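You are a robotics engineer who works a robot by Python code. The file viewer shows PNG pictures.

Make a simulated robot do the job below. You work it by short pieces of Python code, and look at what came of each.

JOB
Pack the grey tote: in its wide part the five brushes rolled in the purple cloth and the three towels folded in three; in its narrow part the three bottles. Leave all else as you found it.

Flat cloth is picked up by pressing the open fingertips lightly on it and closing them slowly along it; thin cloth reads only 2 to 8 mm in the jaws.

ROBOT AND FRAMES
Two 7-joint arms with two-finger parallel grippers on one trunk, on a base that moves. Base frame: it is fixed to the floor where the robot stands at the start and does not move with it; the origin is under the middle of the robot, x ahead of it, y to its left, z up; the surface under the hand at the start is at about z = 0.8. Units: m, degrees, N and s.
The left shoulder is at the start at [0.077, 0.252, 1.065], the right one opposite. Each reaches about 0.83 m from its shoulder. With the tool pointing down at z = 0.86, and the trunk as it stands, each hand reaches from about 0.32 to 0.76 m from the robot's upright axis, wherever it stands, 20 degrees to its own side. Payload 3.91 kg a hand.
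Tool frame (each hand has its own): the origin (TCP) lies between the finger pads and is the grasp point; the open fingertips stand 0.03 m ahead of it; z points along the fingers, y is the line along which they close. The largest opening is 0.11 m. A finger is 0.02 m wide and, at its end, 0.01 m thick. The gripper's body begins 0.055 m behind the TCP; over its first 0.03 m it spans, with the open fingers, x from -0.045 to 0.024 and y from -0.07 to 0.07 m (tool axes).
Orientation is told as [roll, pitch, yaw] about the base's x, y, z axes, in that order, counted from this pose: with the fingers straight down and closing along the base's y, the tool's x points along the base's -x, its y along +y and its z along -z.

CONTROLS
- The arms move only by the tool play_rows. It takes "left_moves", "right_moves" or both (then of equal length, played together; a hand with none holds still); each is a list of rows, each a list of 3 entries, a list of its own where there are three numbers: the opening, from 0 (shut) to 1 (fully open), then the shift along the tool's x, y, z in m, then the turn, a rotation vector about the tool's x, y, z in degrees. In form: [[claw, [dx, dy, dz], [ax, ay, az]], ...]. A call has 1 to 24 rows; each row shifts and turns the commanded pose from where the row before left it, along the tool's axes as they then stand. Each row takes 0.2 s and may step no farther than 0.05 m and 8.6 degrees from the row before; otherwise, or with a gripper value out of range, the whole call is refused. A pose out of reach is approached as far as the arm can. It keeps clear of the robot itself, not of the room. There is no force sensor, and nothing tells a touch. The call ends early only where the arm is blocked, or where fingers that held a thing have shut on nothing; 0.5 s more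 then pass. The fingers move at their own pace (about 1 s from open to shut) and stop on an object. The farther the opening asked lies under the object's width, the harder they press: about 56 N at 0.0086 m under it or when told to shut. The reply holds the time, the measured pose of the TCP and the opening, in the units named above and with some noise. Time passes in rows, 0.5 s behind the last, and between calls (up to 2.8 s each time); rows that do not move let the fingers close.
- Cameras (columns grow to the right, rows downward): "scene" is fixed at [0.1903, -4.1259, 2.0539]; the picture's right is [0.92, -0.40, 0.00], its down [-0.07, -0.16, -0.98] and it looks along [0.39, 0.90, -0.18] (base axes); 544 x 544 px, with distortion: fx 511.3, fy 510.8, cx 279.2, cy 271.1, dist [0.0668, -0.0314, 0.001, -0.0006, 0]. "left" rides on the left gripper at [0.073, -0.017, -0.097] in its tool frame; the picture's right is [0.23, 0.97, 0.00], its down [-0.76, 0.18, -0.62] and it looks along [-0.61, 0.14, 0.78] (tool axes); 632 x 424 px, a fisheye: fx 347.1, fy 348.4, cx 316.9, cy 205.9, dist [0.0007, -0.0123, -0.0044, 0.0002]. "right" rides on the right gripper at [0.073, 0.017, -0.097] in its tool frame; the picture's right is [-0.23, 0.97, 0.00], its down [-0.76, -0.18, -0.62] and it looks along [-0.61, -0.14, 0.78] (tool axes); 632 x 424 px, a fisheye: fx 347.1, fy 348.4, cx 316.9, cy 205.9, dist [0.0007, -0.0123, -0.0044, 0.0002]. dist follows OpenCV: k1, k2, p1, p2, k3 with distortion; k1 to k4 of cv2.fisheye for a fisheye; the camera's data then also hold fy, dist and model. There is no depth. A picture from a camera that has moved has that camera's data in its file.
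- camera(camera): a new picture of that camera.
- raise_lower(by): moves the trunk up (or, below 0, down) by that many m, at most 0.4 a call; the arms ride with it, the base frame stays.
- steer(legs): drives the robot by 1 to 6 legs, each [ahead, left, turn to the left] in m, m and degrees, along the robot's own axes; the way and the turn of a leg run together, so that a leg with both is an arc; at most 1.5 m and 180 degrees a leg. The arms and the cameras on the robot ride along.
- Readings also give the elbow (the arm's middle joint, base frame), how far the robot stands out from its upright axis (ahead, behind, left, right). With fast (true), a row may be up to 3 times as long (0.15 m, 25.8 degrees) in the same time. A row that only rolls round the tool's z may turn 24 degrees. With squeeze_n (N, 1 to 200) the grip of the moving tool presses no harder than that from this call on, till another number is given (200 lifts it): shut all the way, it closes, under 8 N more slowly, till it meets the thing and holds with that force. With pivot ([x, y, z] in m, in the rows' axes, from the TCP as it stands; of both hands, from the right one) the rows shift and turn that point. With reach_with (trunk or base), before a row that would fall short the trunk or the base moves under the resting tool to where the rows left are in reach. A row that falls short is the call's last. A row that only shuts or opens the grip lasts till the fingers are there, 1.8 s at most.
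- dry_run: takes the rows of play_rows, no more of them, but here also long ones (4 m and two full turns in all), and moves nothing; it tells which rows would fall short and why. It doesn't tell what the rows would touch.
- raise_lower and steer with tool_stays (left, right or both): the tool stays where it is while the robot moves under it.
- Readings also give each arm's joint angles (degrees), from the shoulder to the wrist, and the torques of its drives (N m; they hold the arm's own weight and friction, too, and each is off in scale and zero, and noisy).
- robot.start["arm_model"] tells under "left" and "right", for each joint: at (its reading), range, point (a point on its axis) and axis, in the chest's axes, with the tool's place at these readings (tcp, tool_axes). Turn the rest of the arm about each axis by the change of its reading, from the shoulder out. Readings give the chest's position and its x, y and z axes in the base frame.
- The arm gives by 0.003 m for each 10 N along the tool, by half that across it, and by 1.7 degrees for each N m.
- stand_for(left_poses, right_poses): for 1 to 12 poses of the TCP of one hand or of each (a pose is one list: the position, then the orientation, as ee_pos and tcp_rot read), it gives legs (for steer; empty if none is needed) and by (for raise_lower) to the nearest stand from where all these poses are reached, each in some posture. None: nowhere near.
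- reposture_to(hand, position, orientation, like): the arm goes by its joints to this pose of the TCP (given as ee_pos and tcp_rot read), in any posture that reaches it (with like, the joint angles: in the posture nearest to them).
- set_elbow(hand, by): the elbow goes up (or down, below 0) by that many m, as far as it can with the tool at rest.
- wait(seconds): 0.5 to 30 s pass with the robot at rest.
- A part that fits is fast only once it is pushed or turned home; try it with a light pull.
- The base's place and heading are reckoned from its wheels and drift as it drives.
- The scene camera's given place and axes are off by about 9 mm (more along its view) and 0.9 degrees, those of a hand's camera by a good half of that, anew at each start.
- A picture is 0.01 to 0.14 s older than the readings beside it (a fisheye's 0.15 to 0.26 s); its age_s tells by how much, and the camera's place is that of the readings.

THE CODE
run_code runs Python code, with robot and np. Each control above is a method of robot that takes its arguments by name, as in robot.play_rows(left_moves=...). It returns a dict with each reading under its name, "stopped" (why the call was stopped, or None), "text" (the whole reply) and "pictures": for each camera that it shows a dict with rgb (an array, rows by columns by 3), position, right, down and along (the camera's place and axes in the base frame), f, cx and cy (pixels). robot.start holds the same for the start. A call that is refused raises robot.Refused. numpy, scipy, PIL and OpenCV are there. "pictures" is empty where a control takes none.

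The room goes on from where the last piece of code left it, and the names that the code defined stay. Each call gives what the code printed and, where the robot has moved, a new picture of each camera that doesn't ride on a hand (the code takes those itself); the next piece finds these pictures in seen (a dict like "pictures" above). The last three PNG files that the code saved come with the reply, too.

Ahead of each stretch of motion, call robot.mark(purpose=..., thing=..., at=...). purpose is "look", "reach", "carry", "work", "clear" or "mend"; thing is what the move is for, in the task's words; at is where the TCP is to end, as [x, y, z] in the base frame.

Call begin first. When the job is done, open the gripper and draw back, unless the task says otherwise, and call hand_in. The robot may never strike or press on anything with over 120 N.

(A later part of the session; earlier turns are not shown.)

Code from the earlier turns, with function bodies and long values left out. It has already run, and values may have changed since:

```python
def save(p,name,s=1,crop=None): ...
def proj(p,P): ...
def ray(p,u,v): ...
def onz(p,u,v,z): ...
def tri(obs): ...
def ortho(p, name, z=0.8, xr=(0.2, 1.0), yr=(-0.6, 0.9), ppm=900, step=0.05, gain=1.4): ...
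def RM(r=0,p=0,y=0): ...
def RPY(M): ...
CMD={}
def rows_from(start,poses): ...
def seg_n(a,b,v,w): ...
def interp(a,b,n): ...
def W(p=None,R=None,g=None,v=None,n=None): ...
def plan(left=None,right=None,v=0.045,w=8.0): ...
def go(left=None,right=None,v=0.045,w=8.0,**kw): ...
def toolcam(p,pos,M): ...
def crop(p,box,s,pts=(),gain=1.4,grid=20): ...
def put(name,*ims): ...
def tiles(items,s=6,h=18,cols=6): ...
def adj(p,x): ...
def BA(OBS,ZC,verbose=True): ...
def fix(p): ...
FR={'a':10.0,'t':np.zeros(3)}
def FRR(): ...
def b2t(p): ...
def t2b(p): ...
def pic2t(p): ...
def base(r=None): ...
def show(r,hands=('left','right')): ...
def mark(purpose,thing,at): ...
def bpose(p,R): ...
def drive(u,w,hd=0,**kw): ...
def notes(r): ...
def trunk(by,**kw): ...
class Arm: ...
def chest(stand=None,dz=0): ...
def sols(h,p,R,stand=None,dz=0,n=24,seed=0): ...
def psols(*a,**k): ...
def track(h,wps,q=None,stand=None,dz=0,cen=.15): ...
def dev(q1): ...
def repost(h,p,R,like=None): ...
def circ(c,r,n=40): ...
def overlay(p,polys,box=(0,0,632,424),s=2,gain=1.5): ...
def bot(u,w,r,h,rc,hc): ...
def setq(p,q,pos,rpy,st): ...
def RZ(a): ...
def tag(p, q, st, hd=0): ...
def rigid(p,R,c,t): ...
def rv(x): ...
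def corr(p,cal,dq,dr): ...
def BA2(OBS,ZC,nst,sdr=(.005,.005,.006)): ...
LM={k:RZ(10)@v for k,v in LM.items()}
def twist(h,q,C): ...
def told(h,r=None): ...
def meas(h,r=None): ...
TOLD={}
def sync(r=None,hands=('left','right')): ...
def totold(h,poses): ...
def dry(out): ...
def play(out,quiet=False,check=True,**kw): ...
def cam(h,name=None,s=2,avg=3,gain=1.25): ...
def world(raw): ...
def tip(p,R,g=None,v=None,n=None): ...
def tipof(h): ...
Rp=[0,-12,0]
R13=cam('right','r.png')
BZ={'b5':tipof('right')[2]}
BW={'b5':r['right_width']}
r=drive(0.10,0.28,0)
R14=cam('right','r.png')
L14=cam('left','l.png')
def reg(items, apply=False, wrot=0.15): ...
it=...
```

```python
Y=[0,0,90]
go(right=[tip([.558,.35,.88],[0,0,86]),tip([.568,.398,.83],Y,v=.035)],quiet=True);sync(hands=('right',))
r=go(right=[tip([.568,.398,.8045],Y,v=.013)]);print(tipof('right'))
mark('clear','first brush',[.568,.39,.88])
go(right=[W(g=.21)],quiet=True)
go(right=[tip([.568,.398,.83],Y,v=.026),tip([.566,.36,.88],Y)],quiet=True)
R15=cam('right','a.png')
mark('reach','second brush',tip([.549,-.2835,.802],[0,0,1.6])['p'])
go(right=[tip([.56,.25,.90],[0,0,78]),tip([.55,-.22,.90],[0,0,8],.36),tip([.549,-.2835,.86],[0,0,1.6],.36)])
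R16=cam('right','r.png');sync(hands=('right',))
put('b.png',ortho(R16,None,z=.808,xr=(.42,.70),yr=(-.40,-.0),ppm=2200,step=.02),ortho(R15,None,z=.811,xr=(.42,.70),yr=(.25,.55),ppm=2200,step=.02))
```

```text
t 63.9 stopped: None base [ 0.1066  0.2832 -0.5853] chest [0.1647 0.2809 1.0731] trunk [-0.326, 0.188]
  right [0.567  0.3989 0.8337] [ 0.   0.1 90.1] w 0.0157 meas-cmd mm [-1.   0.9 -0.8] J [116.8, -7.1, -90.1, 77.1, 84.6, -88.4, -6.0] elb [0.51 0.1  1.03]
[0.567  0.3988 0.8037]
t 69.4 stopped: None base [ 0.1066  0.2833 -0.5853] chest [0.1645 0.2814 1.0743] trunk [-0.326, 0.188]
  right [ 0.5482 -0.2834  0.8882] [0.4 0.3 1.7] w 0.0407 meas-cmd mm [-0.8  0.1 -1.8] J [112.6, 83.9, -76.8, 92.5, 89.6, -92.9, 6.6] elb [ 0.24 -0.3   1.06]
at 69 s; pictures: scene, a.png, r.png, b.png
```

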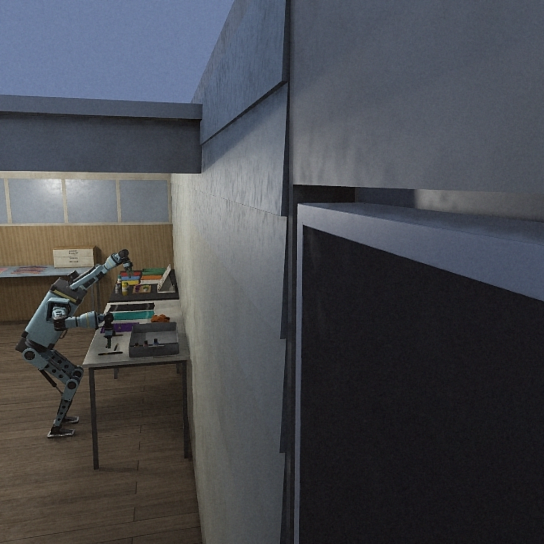

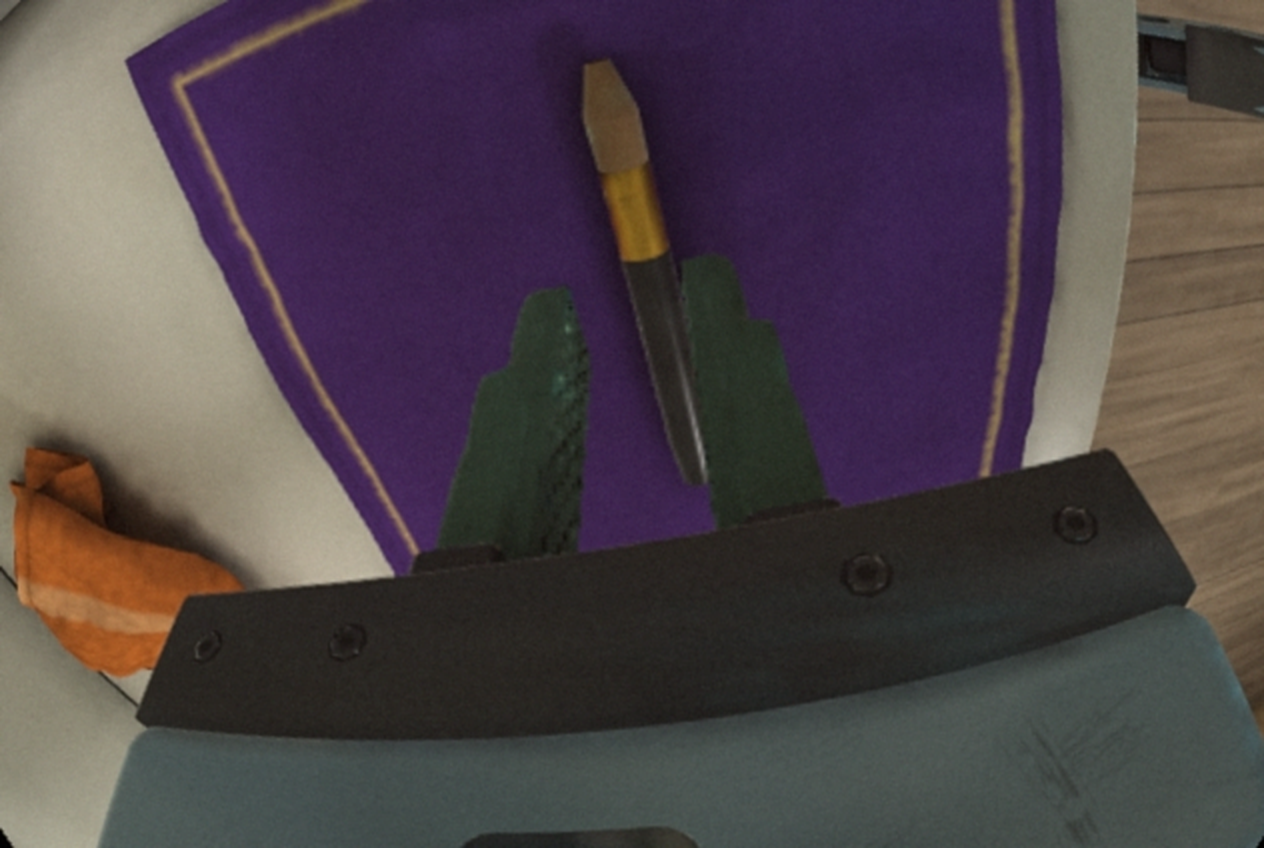

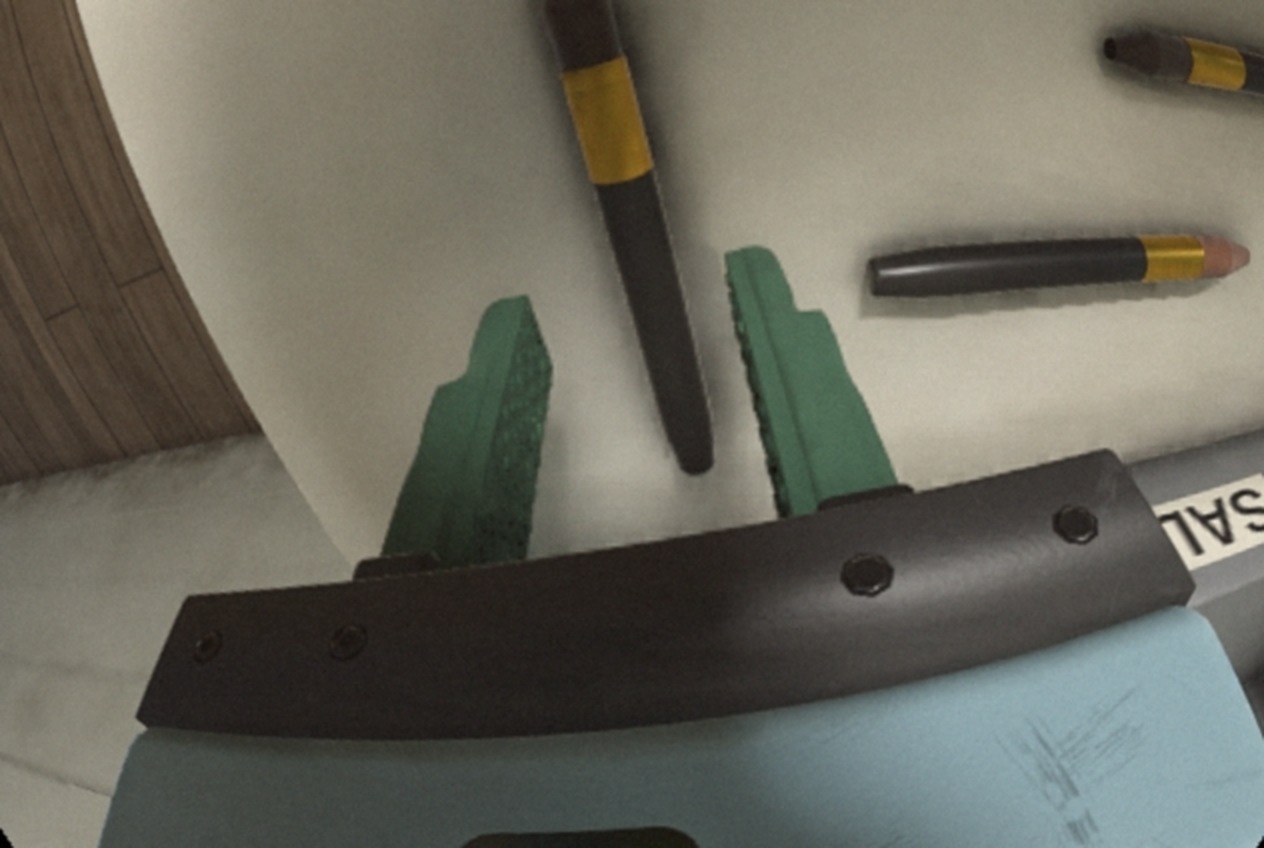

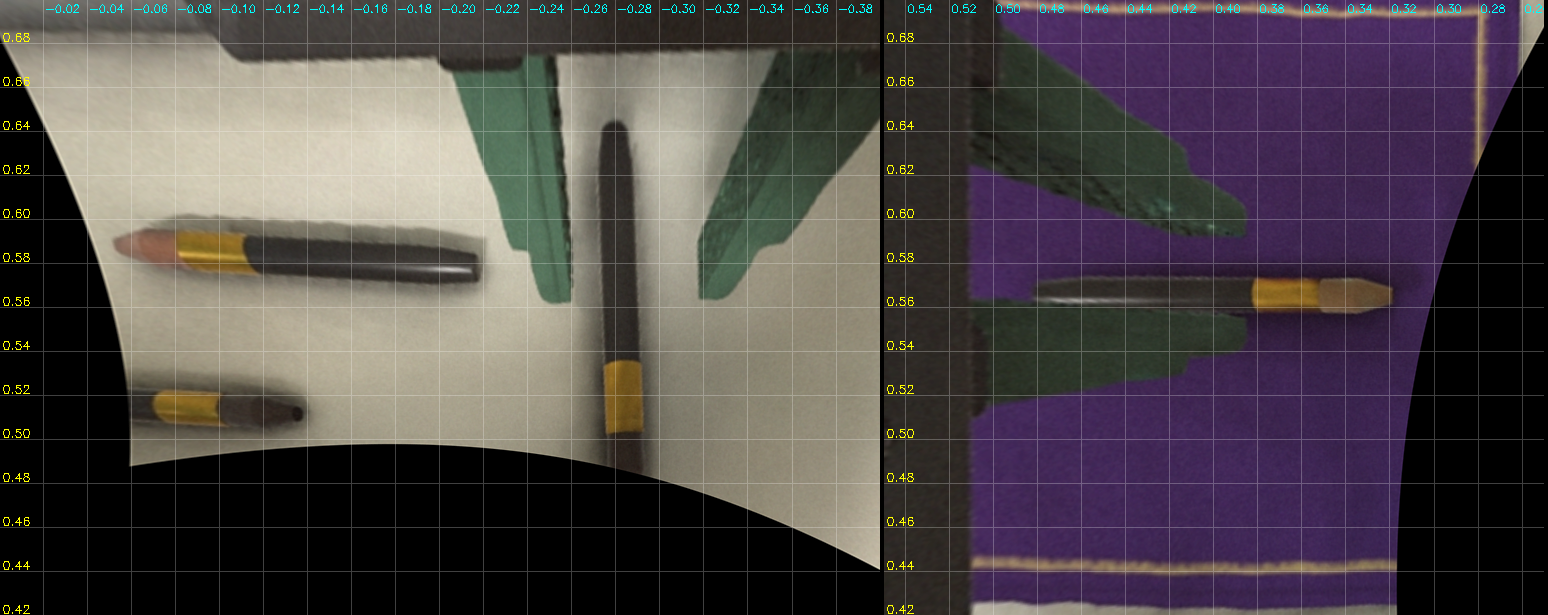

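```python
def pick_brush(h,name,u,w,yaw,z=.8015):
    r=go(**{h:[tip([u,w,.825],[0,0,yaw],.34,v=.035),tip([u,w,z],[0,0,yaw],.34,v=.013)]},quiet=True)
    r=go(**{h:[W(g=0)]},squeeze_n=15)
    print('tip',tipof(h));assert 0.01<r[h+'_width']<0.024
    BZ[name]=tipof(h)[2];BW[name]=r[h+'_width']
pick_brush('right','b4',.554,-.2825,2)
mark('carry','second brush',tip([.537,.398,.805],Y)['p'])
go(right=[tip([.554,-.275,.84],[0,0,2],v=.03),tip([.552,-.21,.89],[0,0,10]),tip([.54,.32,.89],[0,0,84]),tip([.537,.385,.86],Y),tip([.537,.399,.835],Y,v=.03)],quiet=True);sync(hands=('right',))
R17=cam('right')
r=go(right=[tip([.537,.399,.8045],Y,v=.015)]);print(tipof('right'))
mark('clear','second brush',[.537,.37,.88])
go(right=[W(g=(BW['b4']+.005)/.11)],quiet=True)
go(right=[tip([.537,.398,.83],Y,v=.026),tip([.54,.36,.88],Y)],quiet=True)
R18=cam('right','a.png')
mark('reach','third brush',tip([.582,-.136,.802],[0,0,86])['p'])
go(right=[tip([.55,.25,.89],Y),tip([.58,-.10,.88],[0,0,86],.36),tip([.582,-.136,.855],[0,0,86],.36)])
R19=cam('right','r.png');sync(hands=('right',))
put('b.png',ortho(R19,None,z=.809,xr=(.42,.70),yr=(-.26,.1),ppm=2200,step=.02),ortho(R18,None,z=.811,xr=(.42,.70),yr=(.25,.55),ppm=2200,step=.02))
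```

```text
t 72.1 stopped: None base [ 0.1066  0.2832 -0.5853] chest [0.1645 0.2813 1.0744] trunk [-0.326, 0.188]
  right [ 0.5546 -0.2822  0.8319] [-0.2 -0.3  1.8] w 0.0167 meas-cmd mm [0.6 0.3 0.4] J [111.2, 82.9, -84.5, 91.8, 88.3, -83.2, 6.8] elb [ 0.25 -0.3   1.05]
tip [ 0.5548 -0.2823  0.8019]
t 77.1 stopped: None base [ 0.1066  0.2833 -0.5853] chest [0.1647 0.2812 1.0739] trunk [-0.326, 0.188]
  right [0.5371 0.3994 0.8344] [ 0.1 -0.2 89.9] w 0.0167 meas-cmd mm [ 0.1  0.4 -0.1] J [116.5, -6.2, -90.3, 83.7, 84.4, -88.5, -0.2] elb [0.51 0.09 1.03]
[0.537  0.3995 0.8044]
t 81.8 stopped: None base [ 0.1066  0.2833 -0.5853] chest [0.1644 0.2812 1.0762] trunk [-0.326, 0.188]
  right [ 0.5812 -0.1368  0.882 ] [ 0.1 -0.  85.7] w 0.0406 meas-cmd mm [-0.8 -0.8 -3. ] J [115.0, 71.9, -80.2, 105.4, 88.8, -92.5, -52.7] elb [ 0.31 -0.28  1.06]
at 82 s; pictures: scene, a.png, r.png, b.png
```

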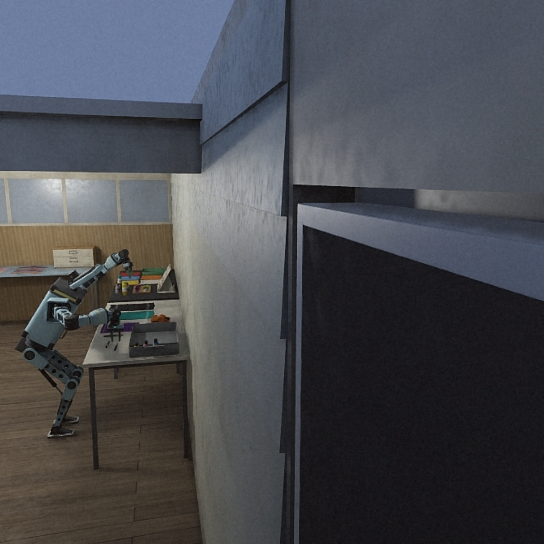

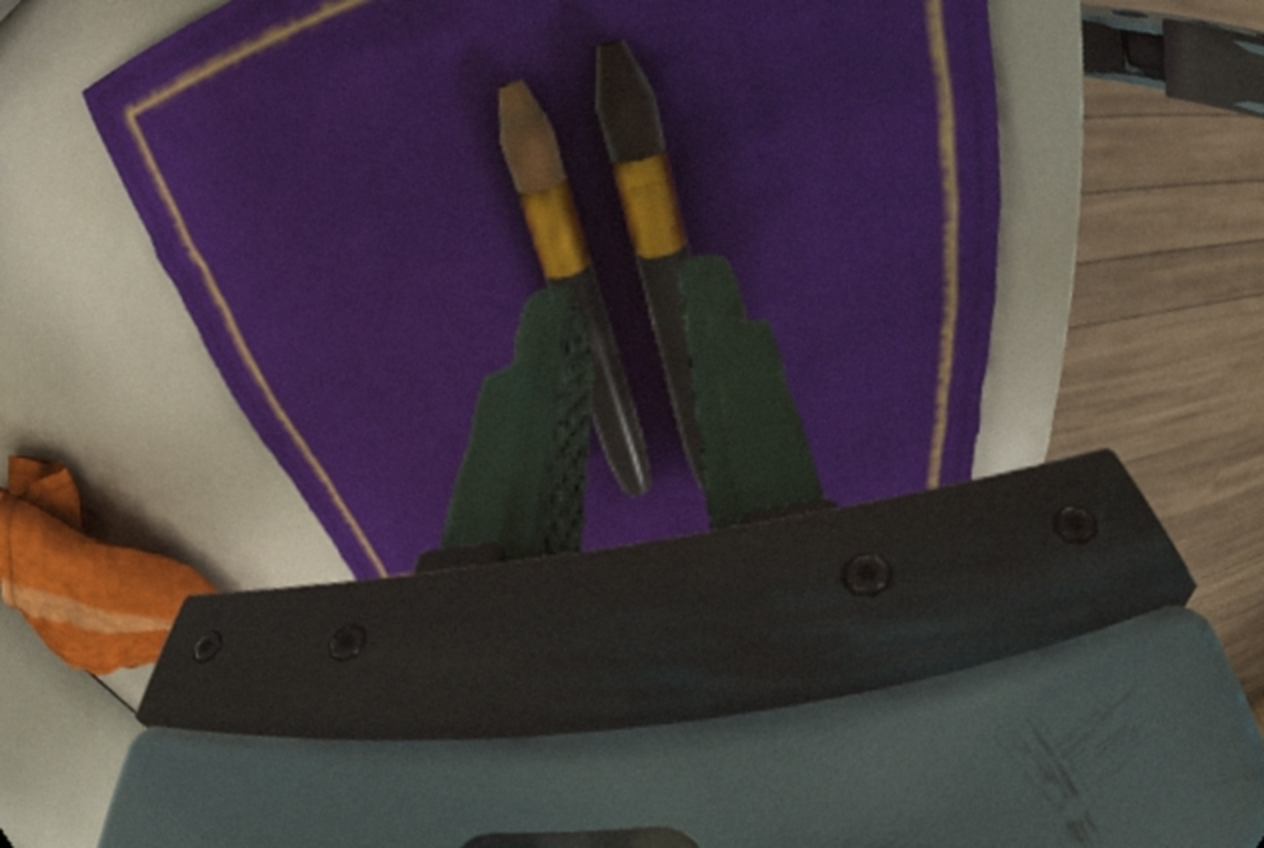

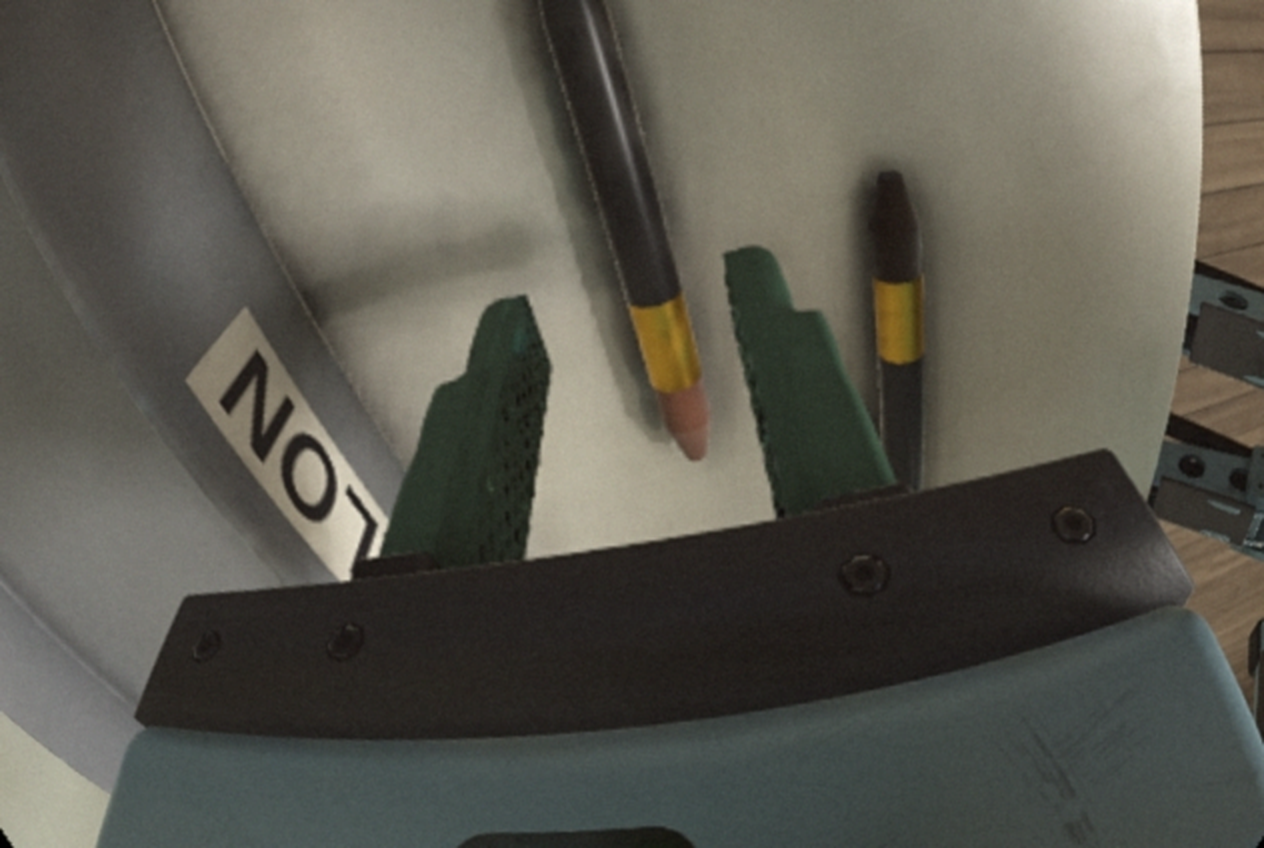

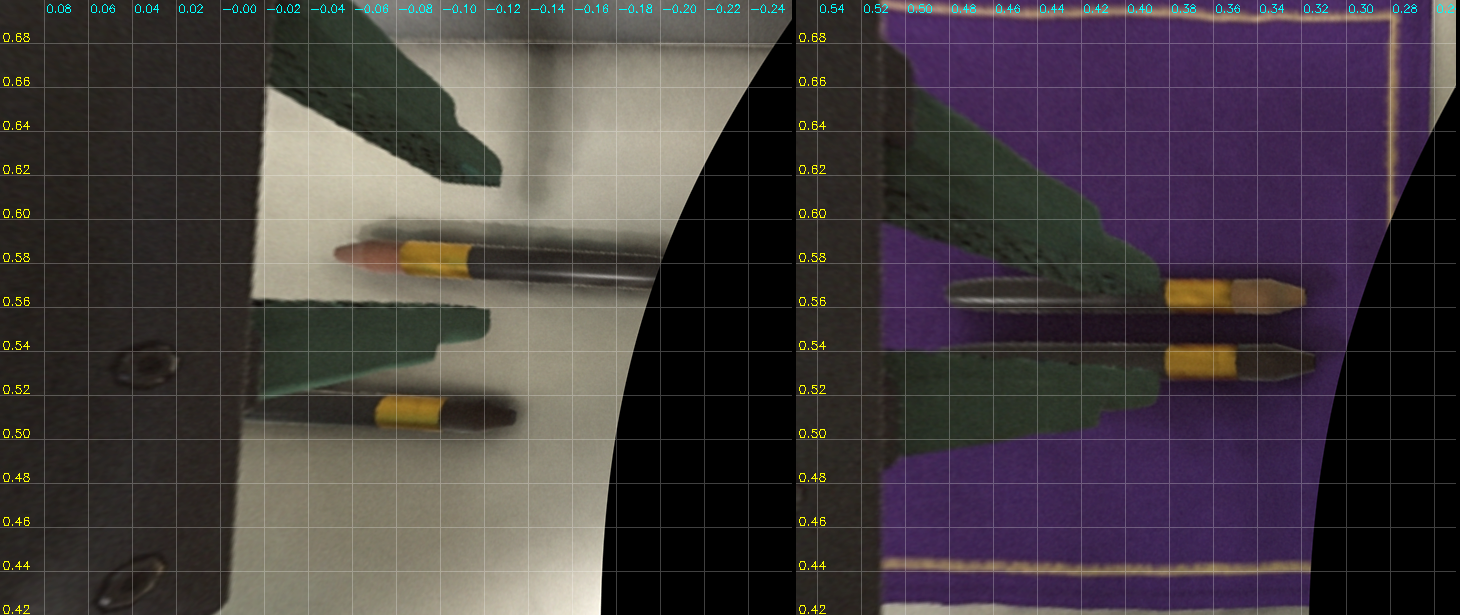

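```python
pick_brush('right','b3',.580,-.134,86.3)
mark('carry','third brush',tip([.507,.398,.805],Y)['p'])
go(right=[tip([.578,-.127,.84],[0,0,86.3],v=.03),tip([.565,-.07,.875],[0,0,87]),tip([.512,.34,.875],Y),tip([.507,.39,.855],Y),tip([.507,.399,.835],Y,v=.03)],quiet=True);sync(hands=('right',))
r=go(right=[tip([.507,.399,.8045],Y,v=.015)]);print(tipof('right'))
go(right=[W(g=(BW['b3']+.005)/.11)],quiet=True)
mark('work','brushes on the purple cloth',tip([.5365,.399,.806],Y)['p'])
go(right=[tip([.507,.399,.828],Y,v=.026),tip([.5365,.399,.835],Y,.86,n=4)],quiet=True)
R20=cam('right','a.png')
go(right=[tip([.5365,.399,.806],Y,v=.015)],quiet=True)
r=go(right=[W(g=.050/.11,n=8)],squeeze_n=3)
R21=cam('right','r.png')
put('b.png',ortho(R20,None,z=.811,xr=(.42,.70),yr=(.25,.55),ppm=2200,step=.02),ortho(R21,None,z=.811,xr=(.42,.70),yr=(.25,.55),ppm=2200,step=.02))
```

```text
t 84.8 stopped: None base [ 0.1066  0.2832 -0.5853] chest [0.1645 0.2811 1.0762] trunk [-0.326, 0.188]
  right [ 0.5805 -0.133   0.832 ] [-0.  -0.1 86.4] w 0.0157 meas-cmd mm [0.5 1.  0.5] J [109.4, 71.4, -81.9, 105.4, 85.1, -86.1, -52.9] elb [ 0.31 -0.28  1.04]
tip [ 0.5805 -0.133   0.802 ]
t 89.9 stopped: None base [ 0.1066  0.2832 -0.5853] chest [0.1648 0.281  1.0736] trunk [-0.326, 0.188]
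  right [0.5072 0.3982 0.8343] [ 0.  -0.1 90. ] w 0.0157 meas-cmd mm [ 0.2 -0.8 -0.2] J [116.6, -5.8, -90.9, 89.8, 84.4, -88.5, 5.4] elb [0.51 0.09 1.03]
[0.5071 0.3983 0.8043]
t 95.8 stopped: None base [ 0.1066  0.2832 -0.5853] chest [0.1648 0.281  1.0735] trunk [-0.326, 0.188]
  right [0.5362 0.3984 0.8355] [ 0.  -0.3 89.9] w 0.0501 meas-cmd mm [-0.3 -0.6 -0.5] J [117.0, -6.0, -90.6, 84.2, 84.8, -88.1, 0.1] elb [0.51 0.09 1.03]
at 96 s; pictures: scene, a.png, r.png, b.png
```

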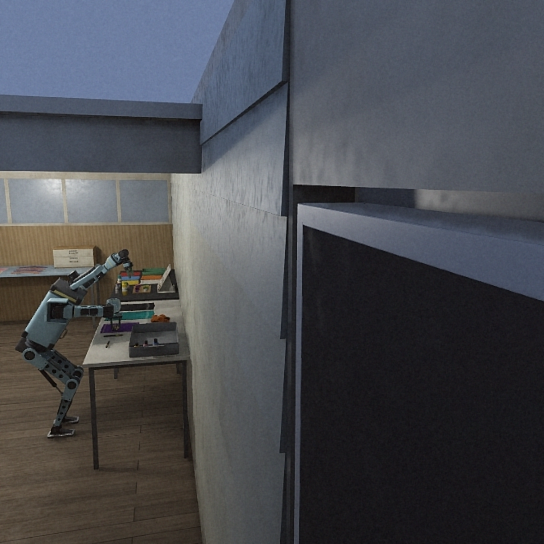

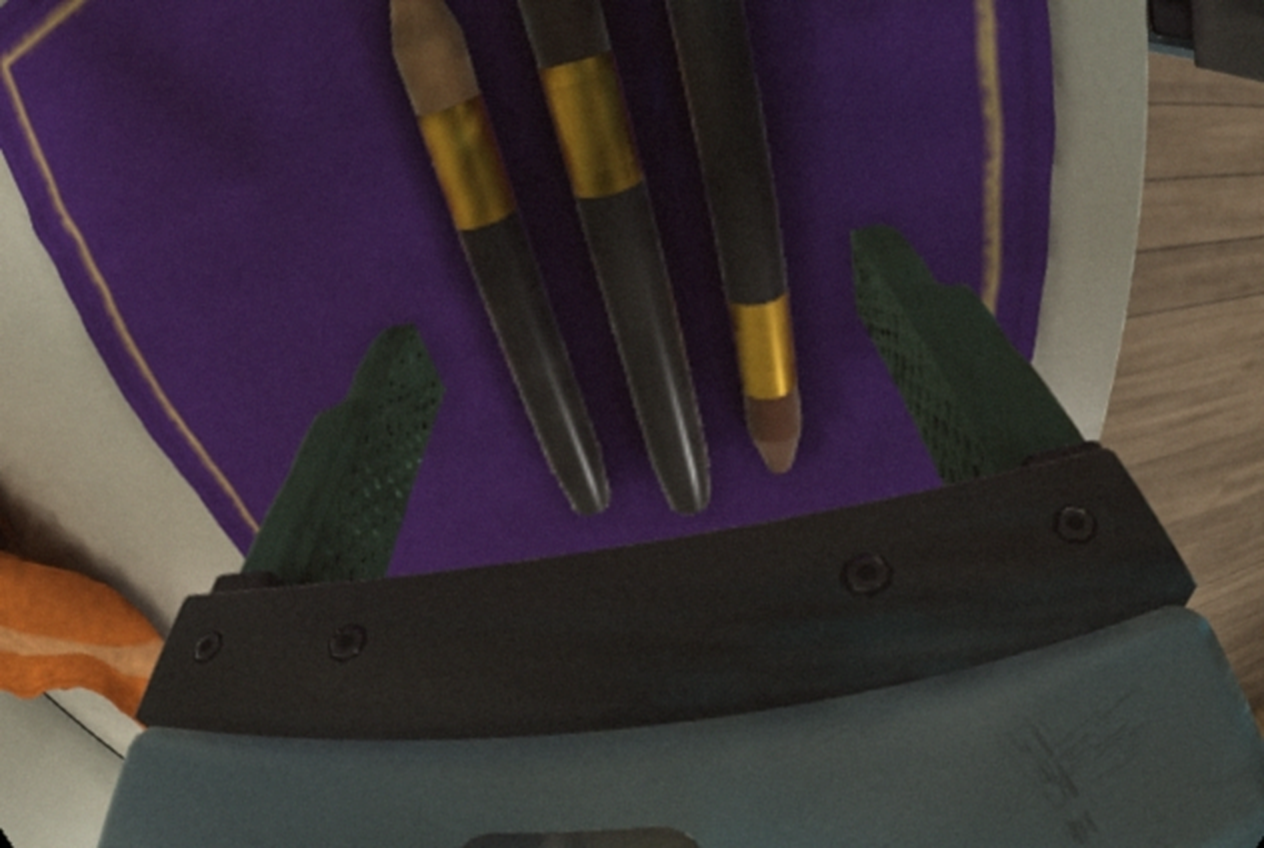

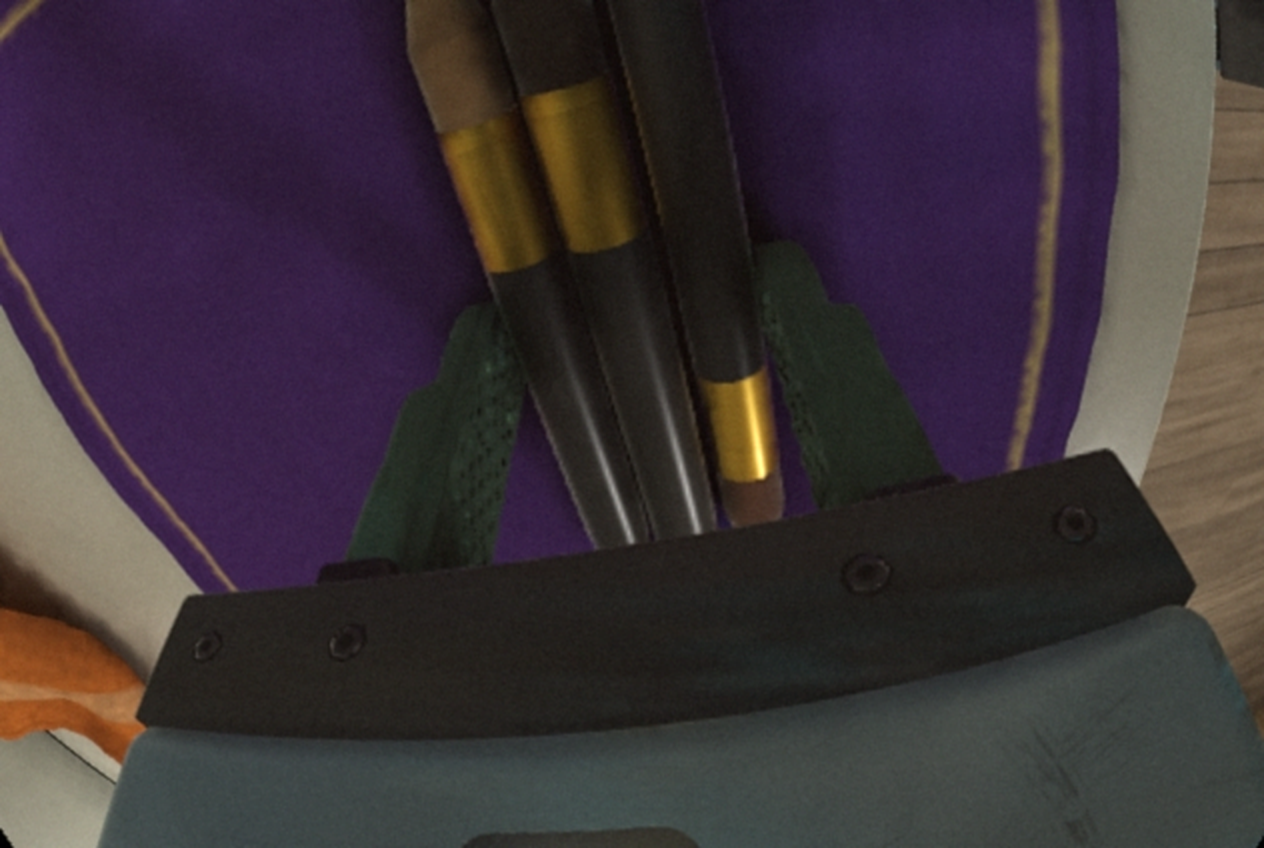

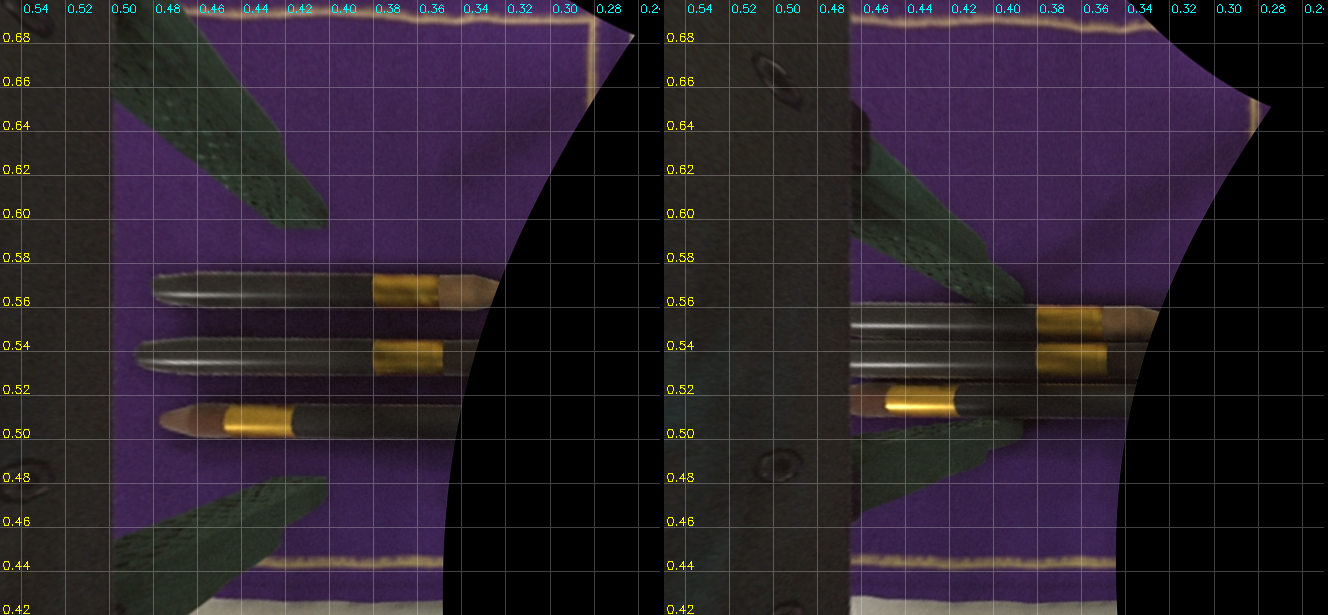

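```python
mark('clear','brushes on the purple cloth',[.535,.37,.88])
go(right=[W(g=.058/.11)],quiet=True,squeeze_n=15)
go(right=[tip([.5365,.398,.832],Y,v=.026),tip([.535,.36,.875],Y)],quiet=True)
R22=cam('right','a.png')
mark('reach','fourth brush',tip([.513,-.055,.8055],[0,0,88])['p'])
go(right=[tip([.53,.25,.88],Y),tip([.515,-.02,.875],[0,0,88],.36),tip([.514,-.055,.855],[0,0,88],.36)])
R23=cam('right','r.png');sync(hands=('right',))
put('b.png',ortho(R23,None,z=.809,xr=(.42,.70),yr=(-.16,.2),ppm=2200,step=.02),ortho(R22,None,z=.811,xr=(.42,.70),yr=(.25,.55),ppm=2200,step=.02))
```

```text
t 100.3 stopped: None base [ 0.1066  0.2832 -0.5853] chest [0.164  0.2808 1.0771] trunk [-0.326, 0.188]
  right [ 0.515  -0.0566  0.8832] [ 0.2 -0.2 88. ] w 0.04 meas-cmd mm [ 1.  -1.6 -1.8] J [113.1, 72.5, -78.4, 125.2, 89.8, -92.9, -35.9] elb [ 0.3  -0.28  1.05]
at 100 s; pictures: scene, a.png, r.png, b.png
```

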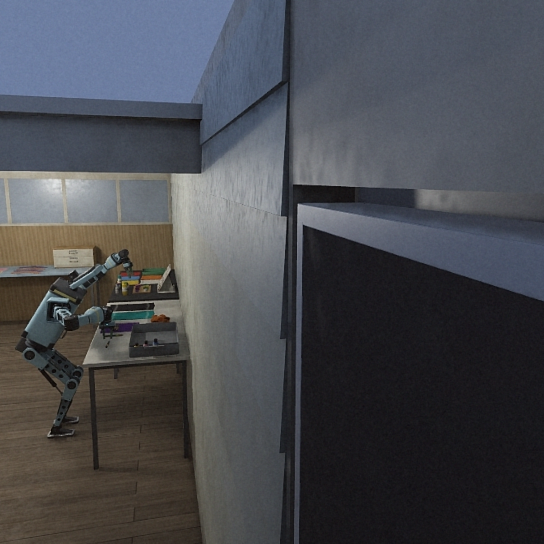

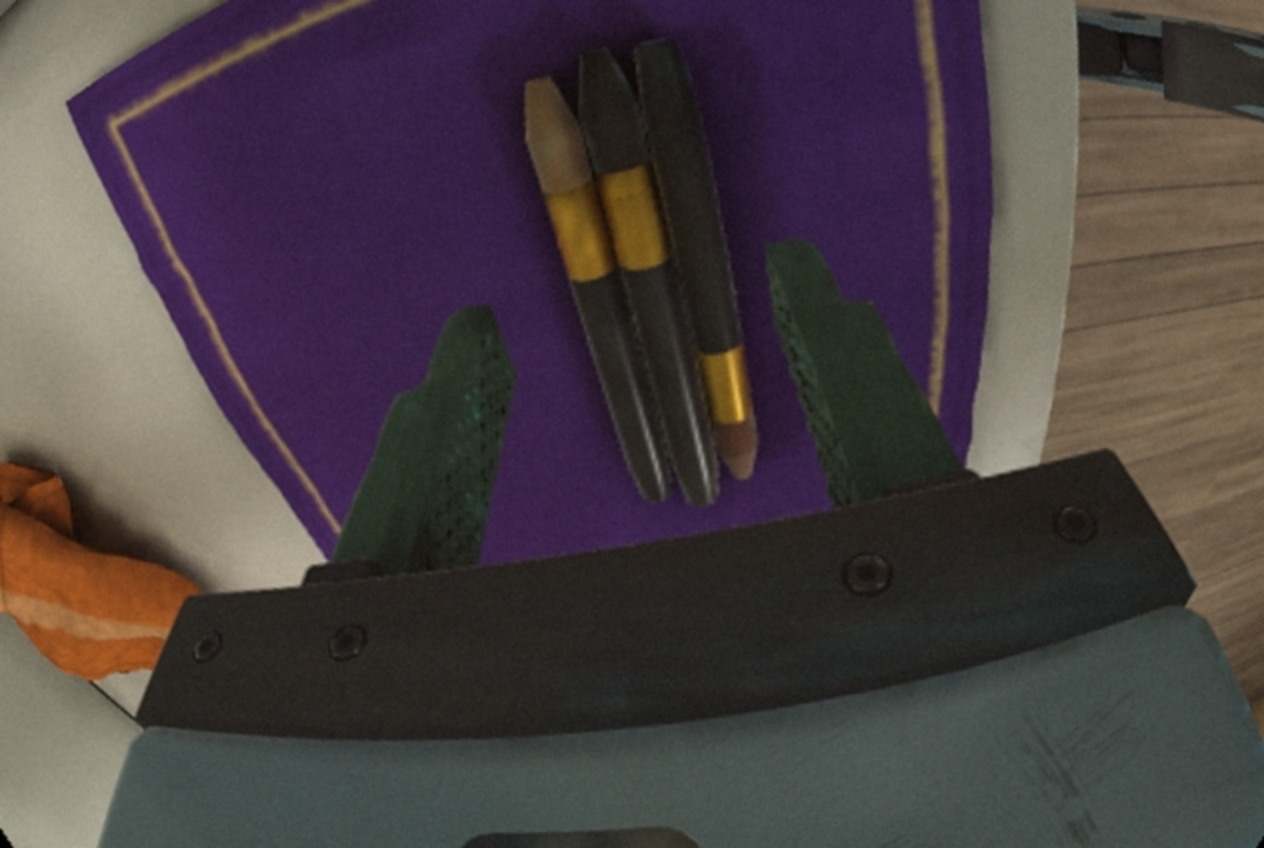

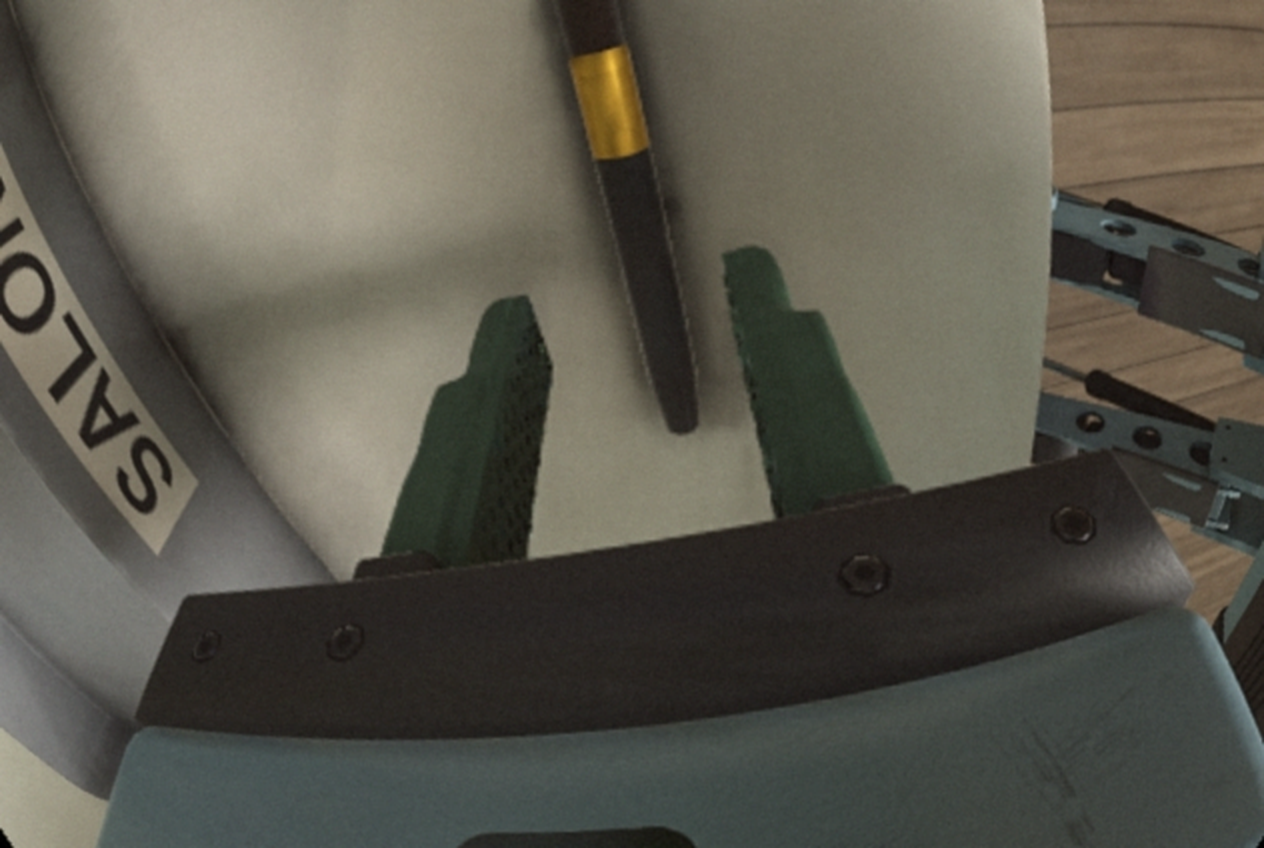

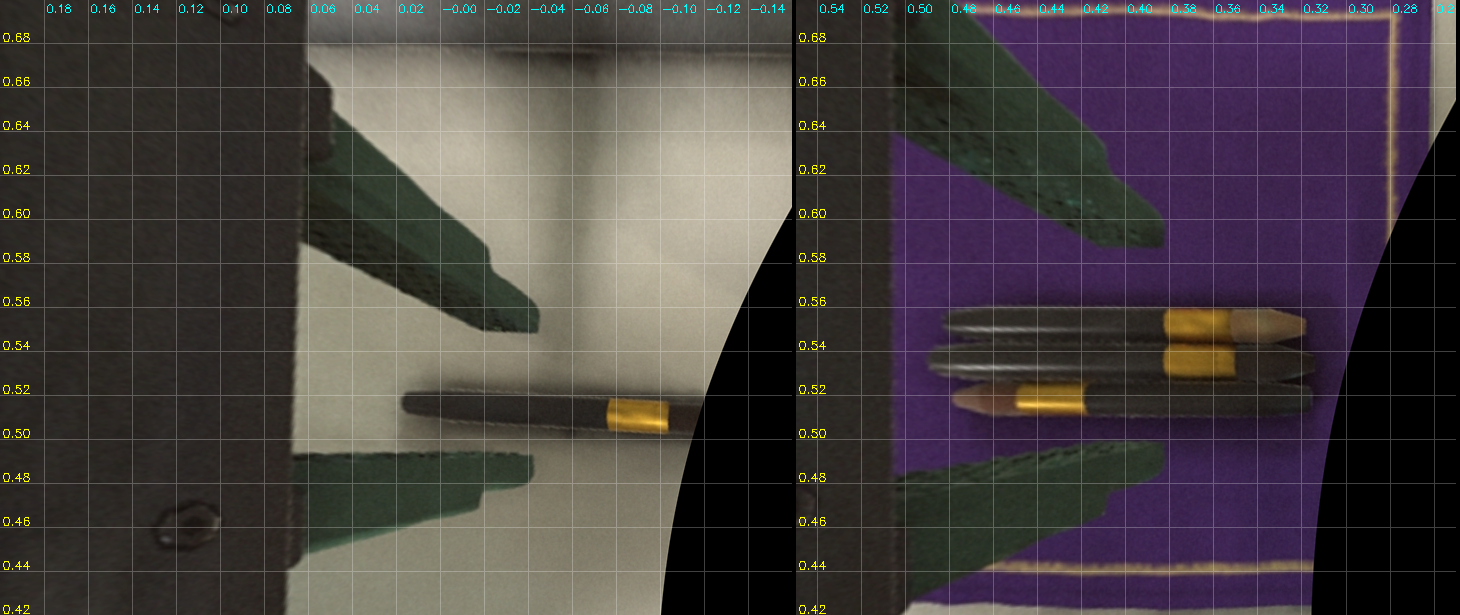

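```python
pick_brush('right','b2',.513,-.058,87,z=.805)
mark('carry','fourth brush',tip([.545,.413,.822],Y)['p'])
go(right=[tip([.514,-.05,.845],[0,0,87],v=.03),tip([.52,.01,.88],[0,0,88]),tip([.543,.36,.885],Y),tip([.545,.405,.87],Y),tip([.545,.413,.848],Y,v=.03)],quiet=True);sync(hands=('right',))
R24=cam('right','a.png')
r=go(right=[tip([.5452,.413,.8225],Y,v=.011)]);print(tipof('right'))
R25=cam('right','b.png')
```

```text
t 103.2 stopped: None base [ 0.1066  0.2832 -0.5853] chest [0.1649 0.2809 1.0733] trunk [-0.326, 0.188]
  right [ 0.514  -0.0573  0.8356] [-0.3 -0.1 87.1] w 0.0148 meas-cmd mm [1.  0.7 0.6] J [112.1, 73.0, -85.5, 125.4, 84.3, -86.2, -35.0] elb [ 0.3  -0.28  1.04]
tip [ 0.5141 -0.0572  0.8056]
t 107.9 stopped: None base [ 0.1066  0.2832 -0.5853] chest [0.1649 0.2809 1.0732] trunk [-0.326, 0.188]
  right [0.5452 0.413  0.8522] [ 0.3  0.  89.7] w 0.0148 meas-cmd mm [-0.  -0.  -0.3] J [118.5, -9.0, -89.1, 79.0, 86.3, -89.8, -2.1] elb [0.5  0.11 1.04]
[0.545  0.413  0.8222]
at 108 s; pictures: scene, a.png, b.png
```

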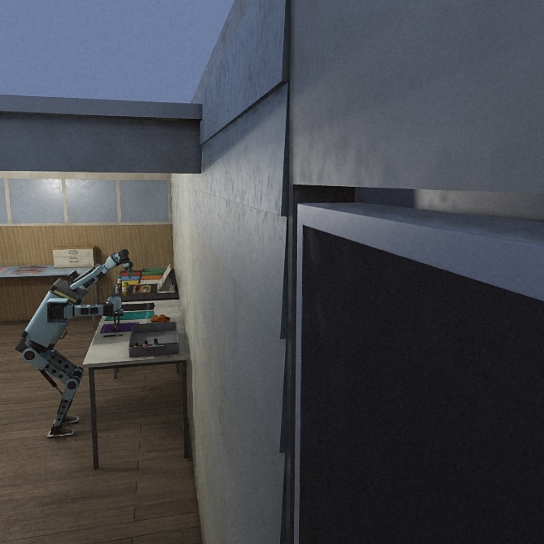

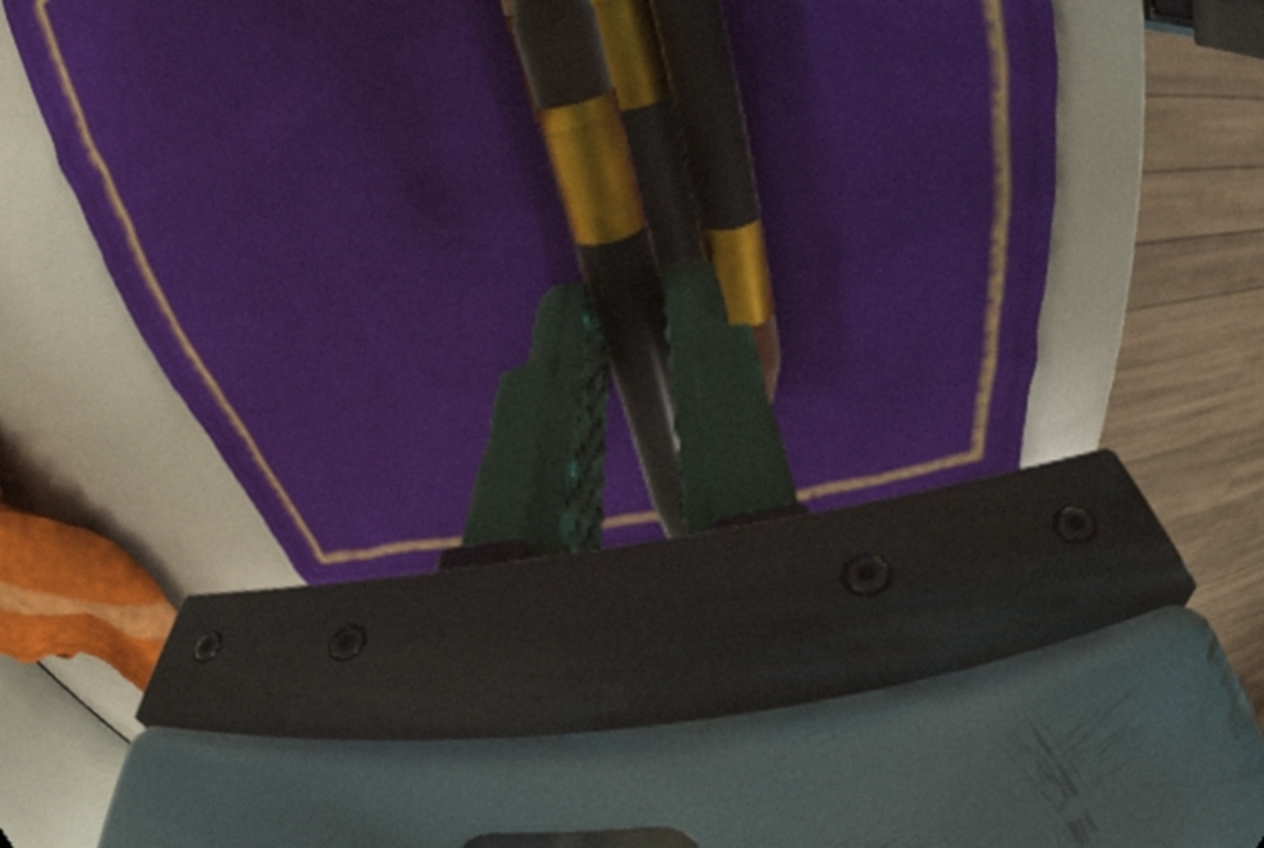

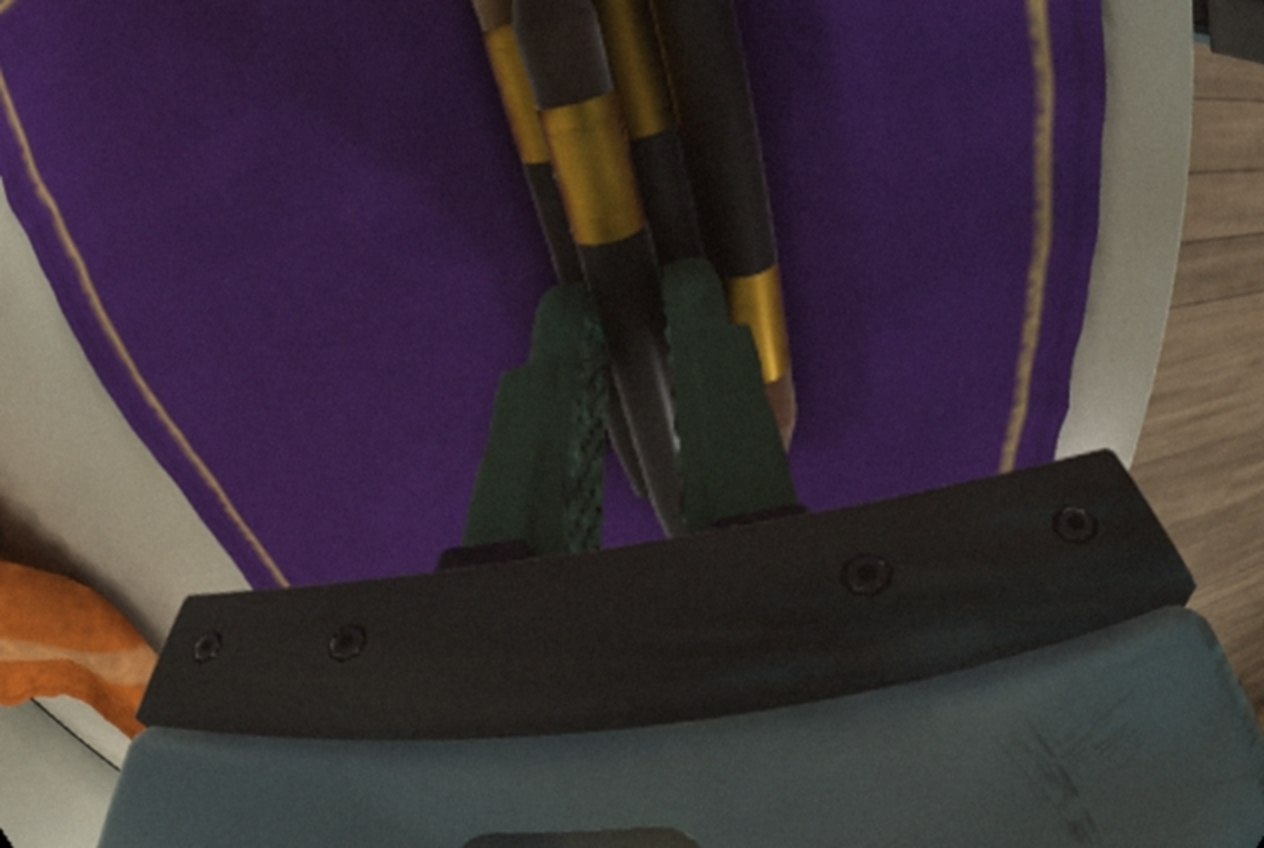

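```python
r=go(right=[tip([.5452,.413,.8213],Y)])
mark('clear','fourth brush',[.54,.37,.89])
go(right=[W(g=(BW['b2']+.006)/.11)],quiet=True)
go(right=[tip([.5452,.412,.845],Y,v=.024),tip([.535,.36,.885],[0,0,85])],quiet=True)
R26=cam('right','a.png')
mark('reach','fifth brush',tip([.485,.16,.805],[0,0,2])['p'])
go(right=[tip([.49,.18,.875],[0,0,12],.36),tip([.486,.161,.85],[0,0,2],.36)])
R27=cam('right','r.png');sync(hands=('right',))
put('b.png',ortho(R27,None,z=.809,xr=(.42,.70),yr=(.06,.26),ppm=2200,step=.02),ortho(R26,None,z=.82,xr=(.42,.70),yr=(.25,.55),ppm=2200,step=.02))
```

```text
t 108.4 stopped: None base [ 0.1066  0.2832 -0.5853] chest [0.1649 0.2809 1.0732] trunk [-0.326, 0.188]
  right [0.5449 0.4132 0.8514] [ 0.2  0.  89.8] w 0.0148 meas-cmd mm [-0.3  0.2  0.1] J [118.4, -9.0, -89.1, 79.0, 86.2, -89.7, -2.1] elb [0.5  0.11 1.04]
t 112.9 stopped: None base [ 0.1066  0.2832 -0.5853] chest [0.1647 0.2808 1.0741] trunk [-0.326, 0.188]
  right [0.485  0.1611 0.8799] [ 0.2 -0.1  2. ] w 0.0379 meas-cmd mm [-1.   0.1 -0.1] J [119.7, 36.3, -85.8, 128.3, 90.0, -92.2, 89.6] elb [ 0.46 -0.15  1.05]
at 113 s; pictures: scene, a.png, r.png, b.png
```

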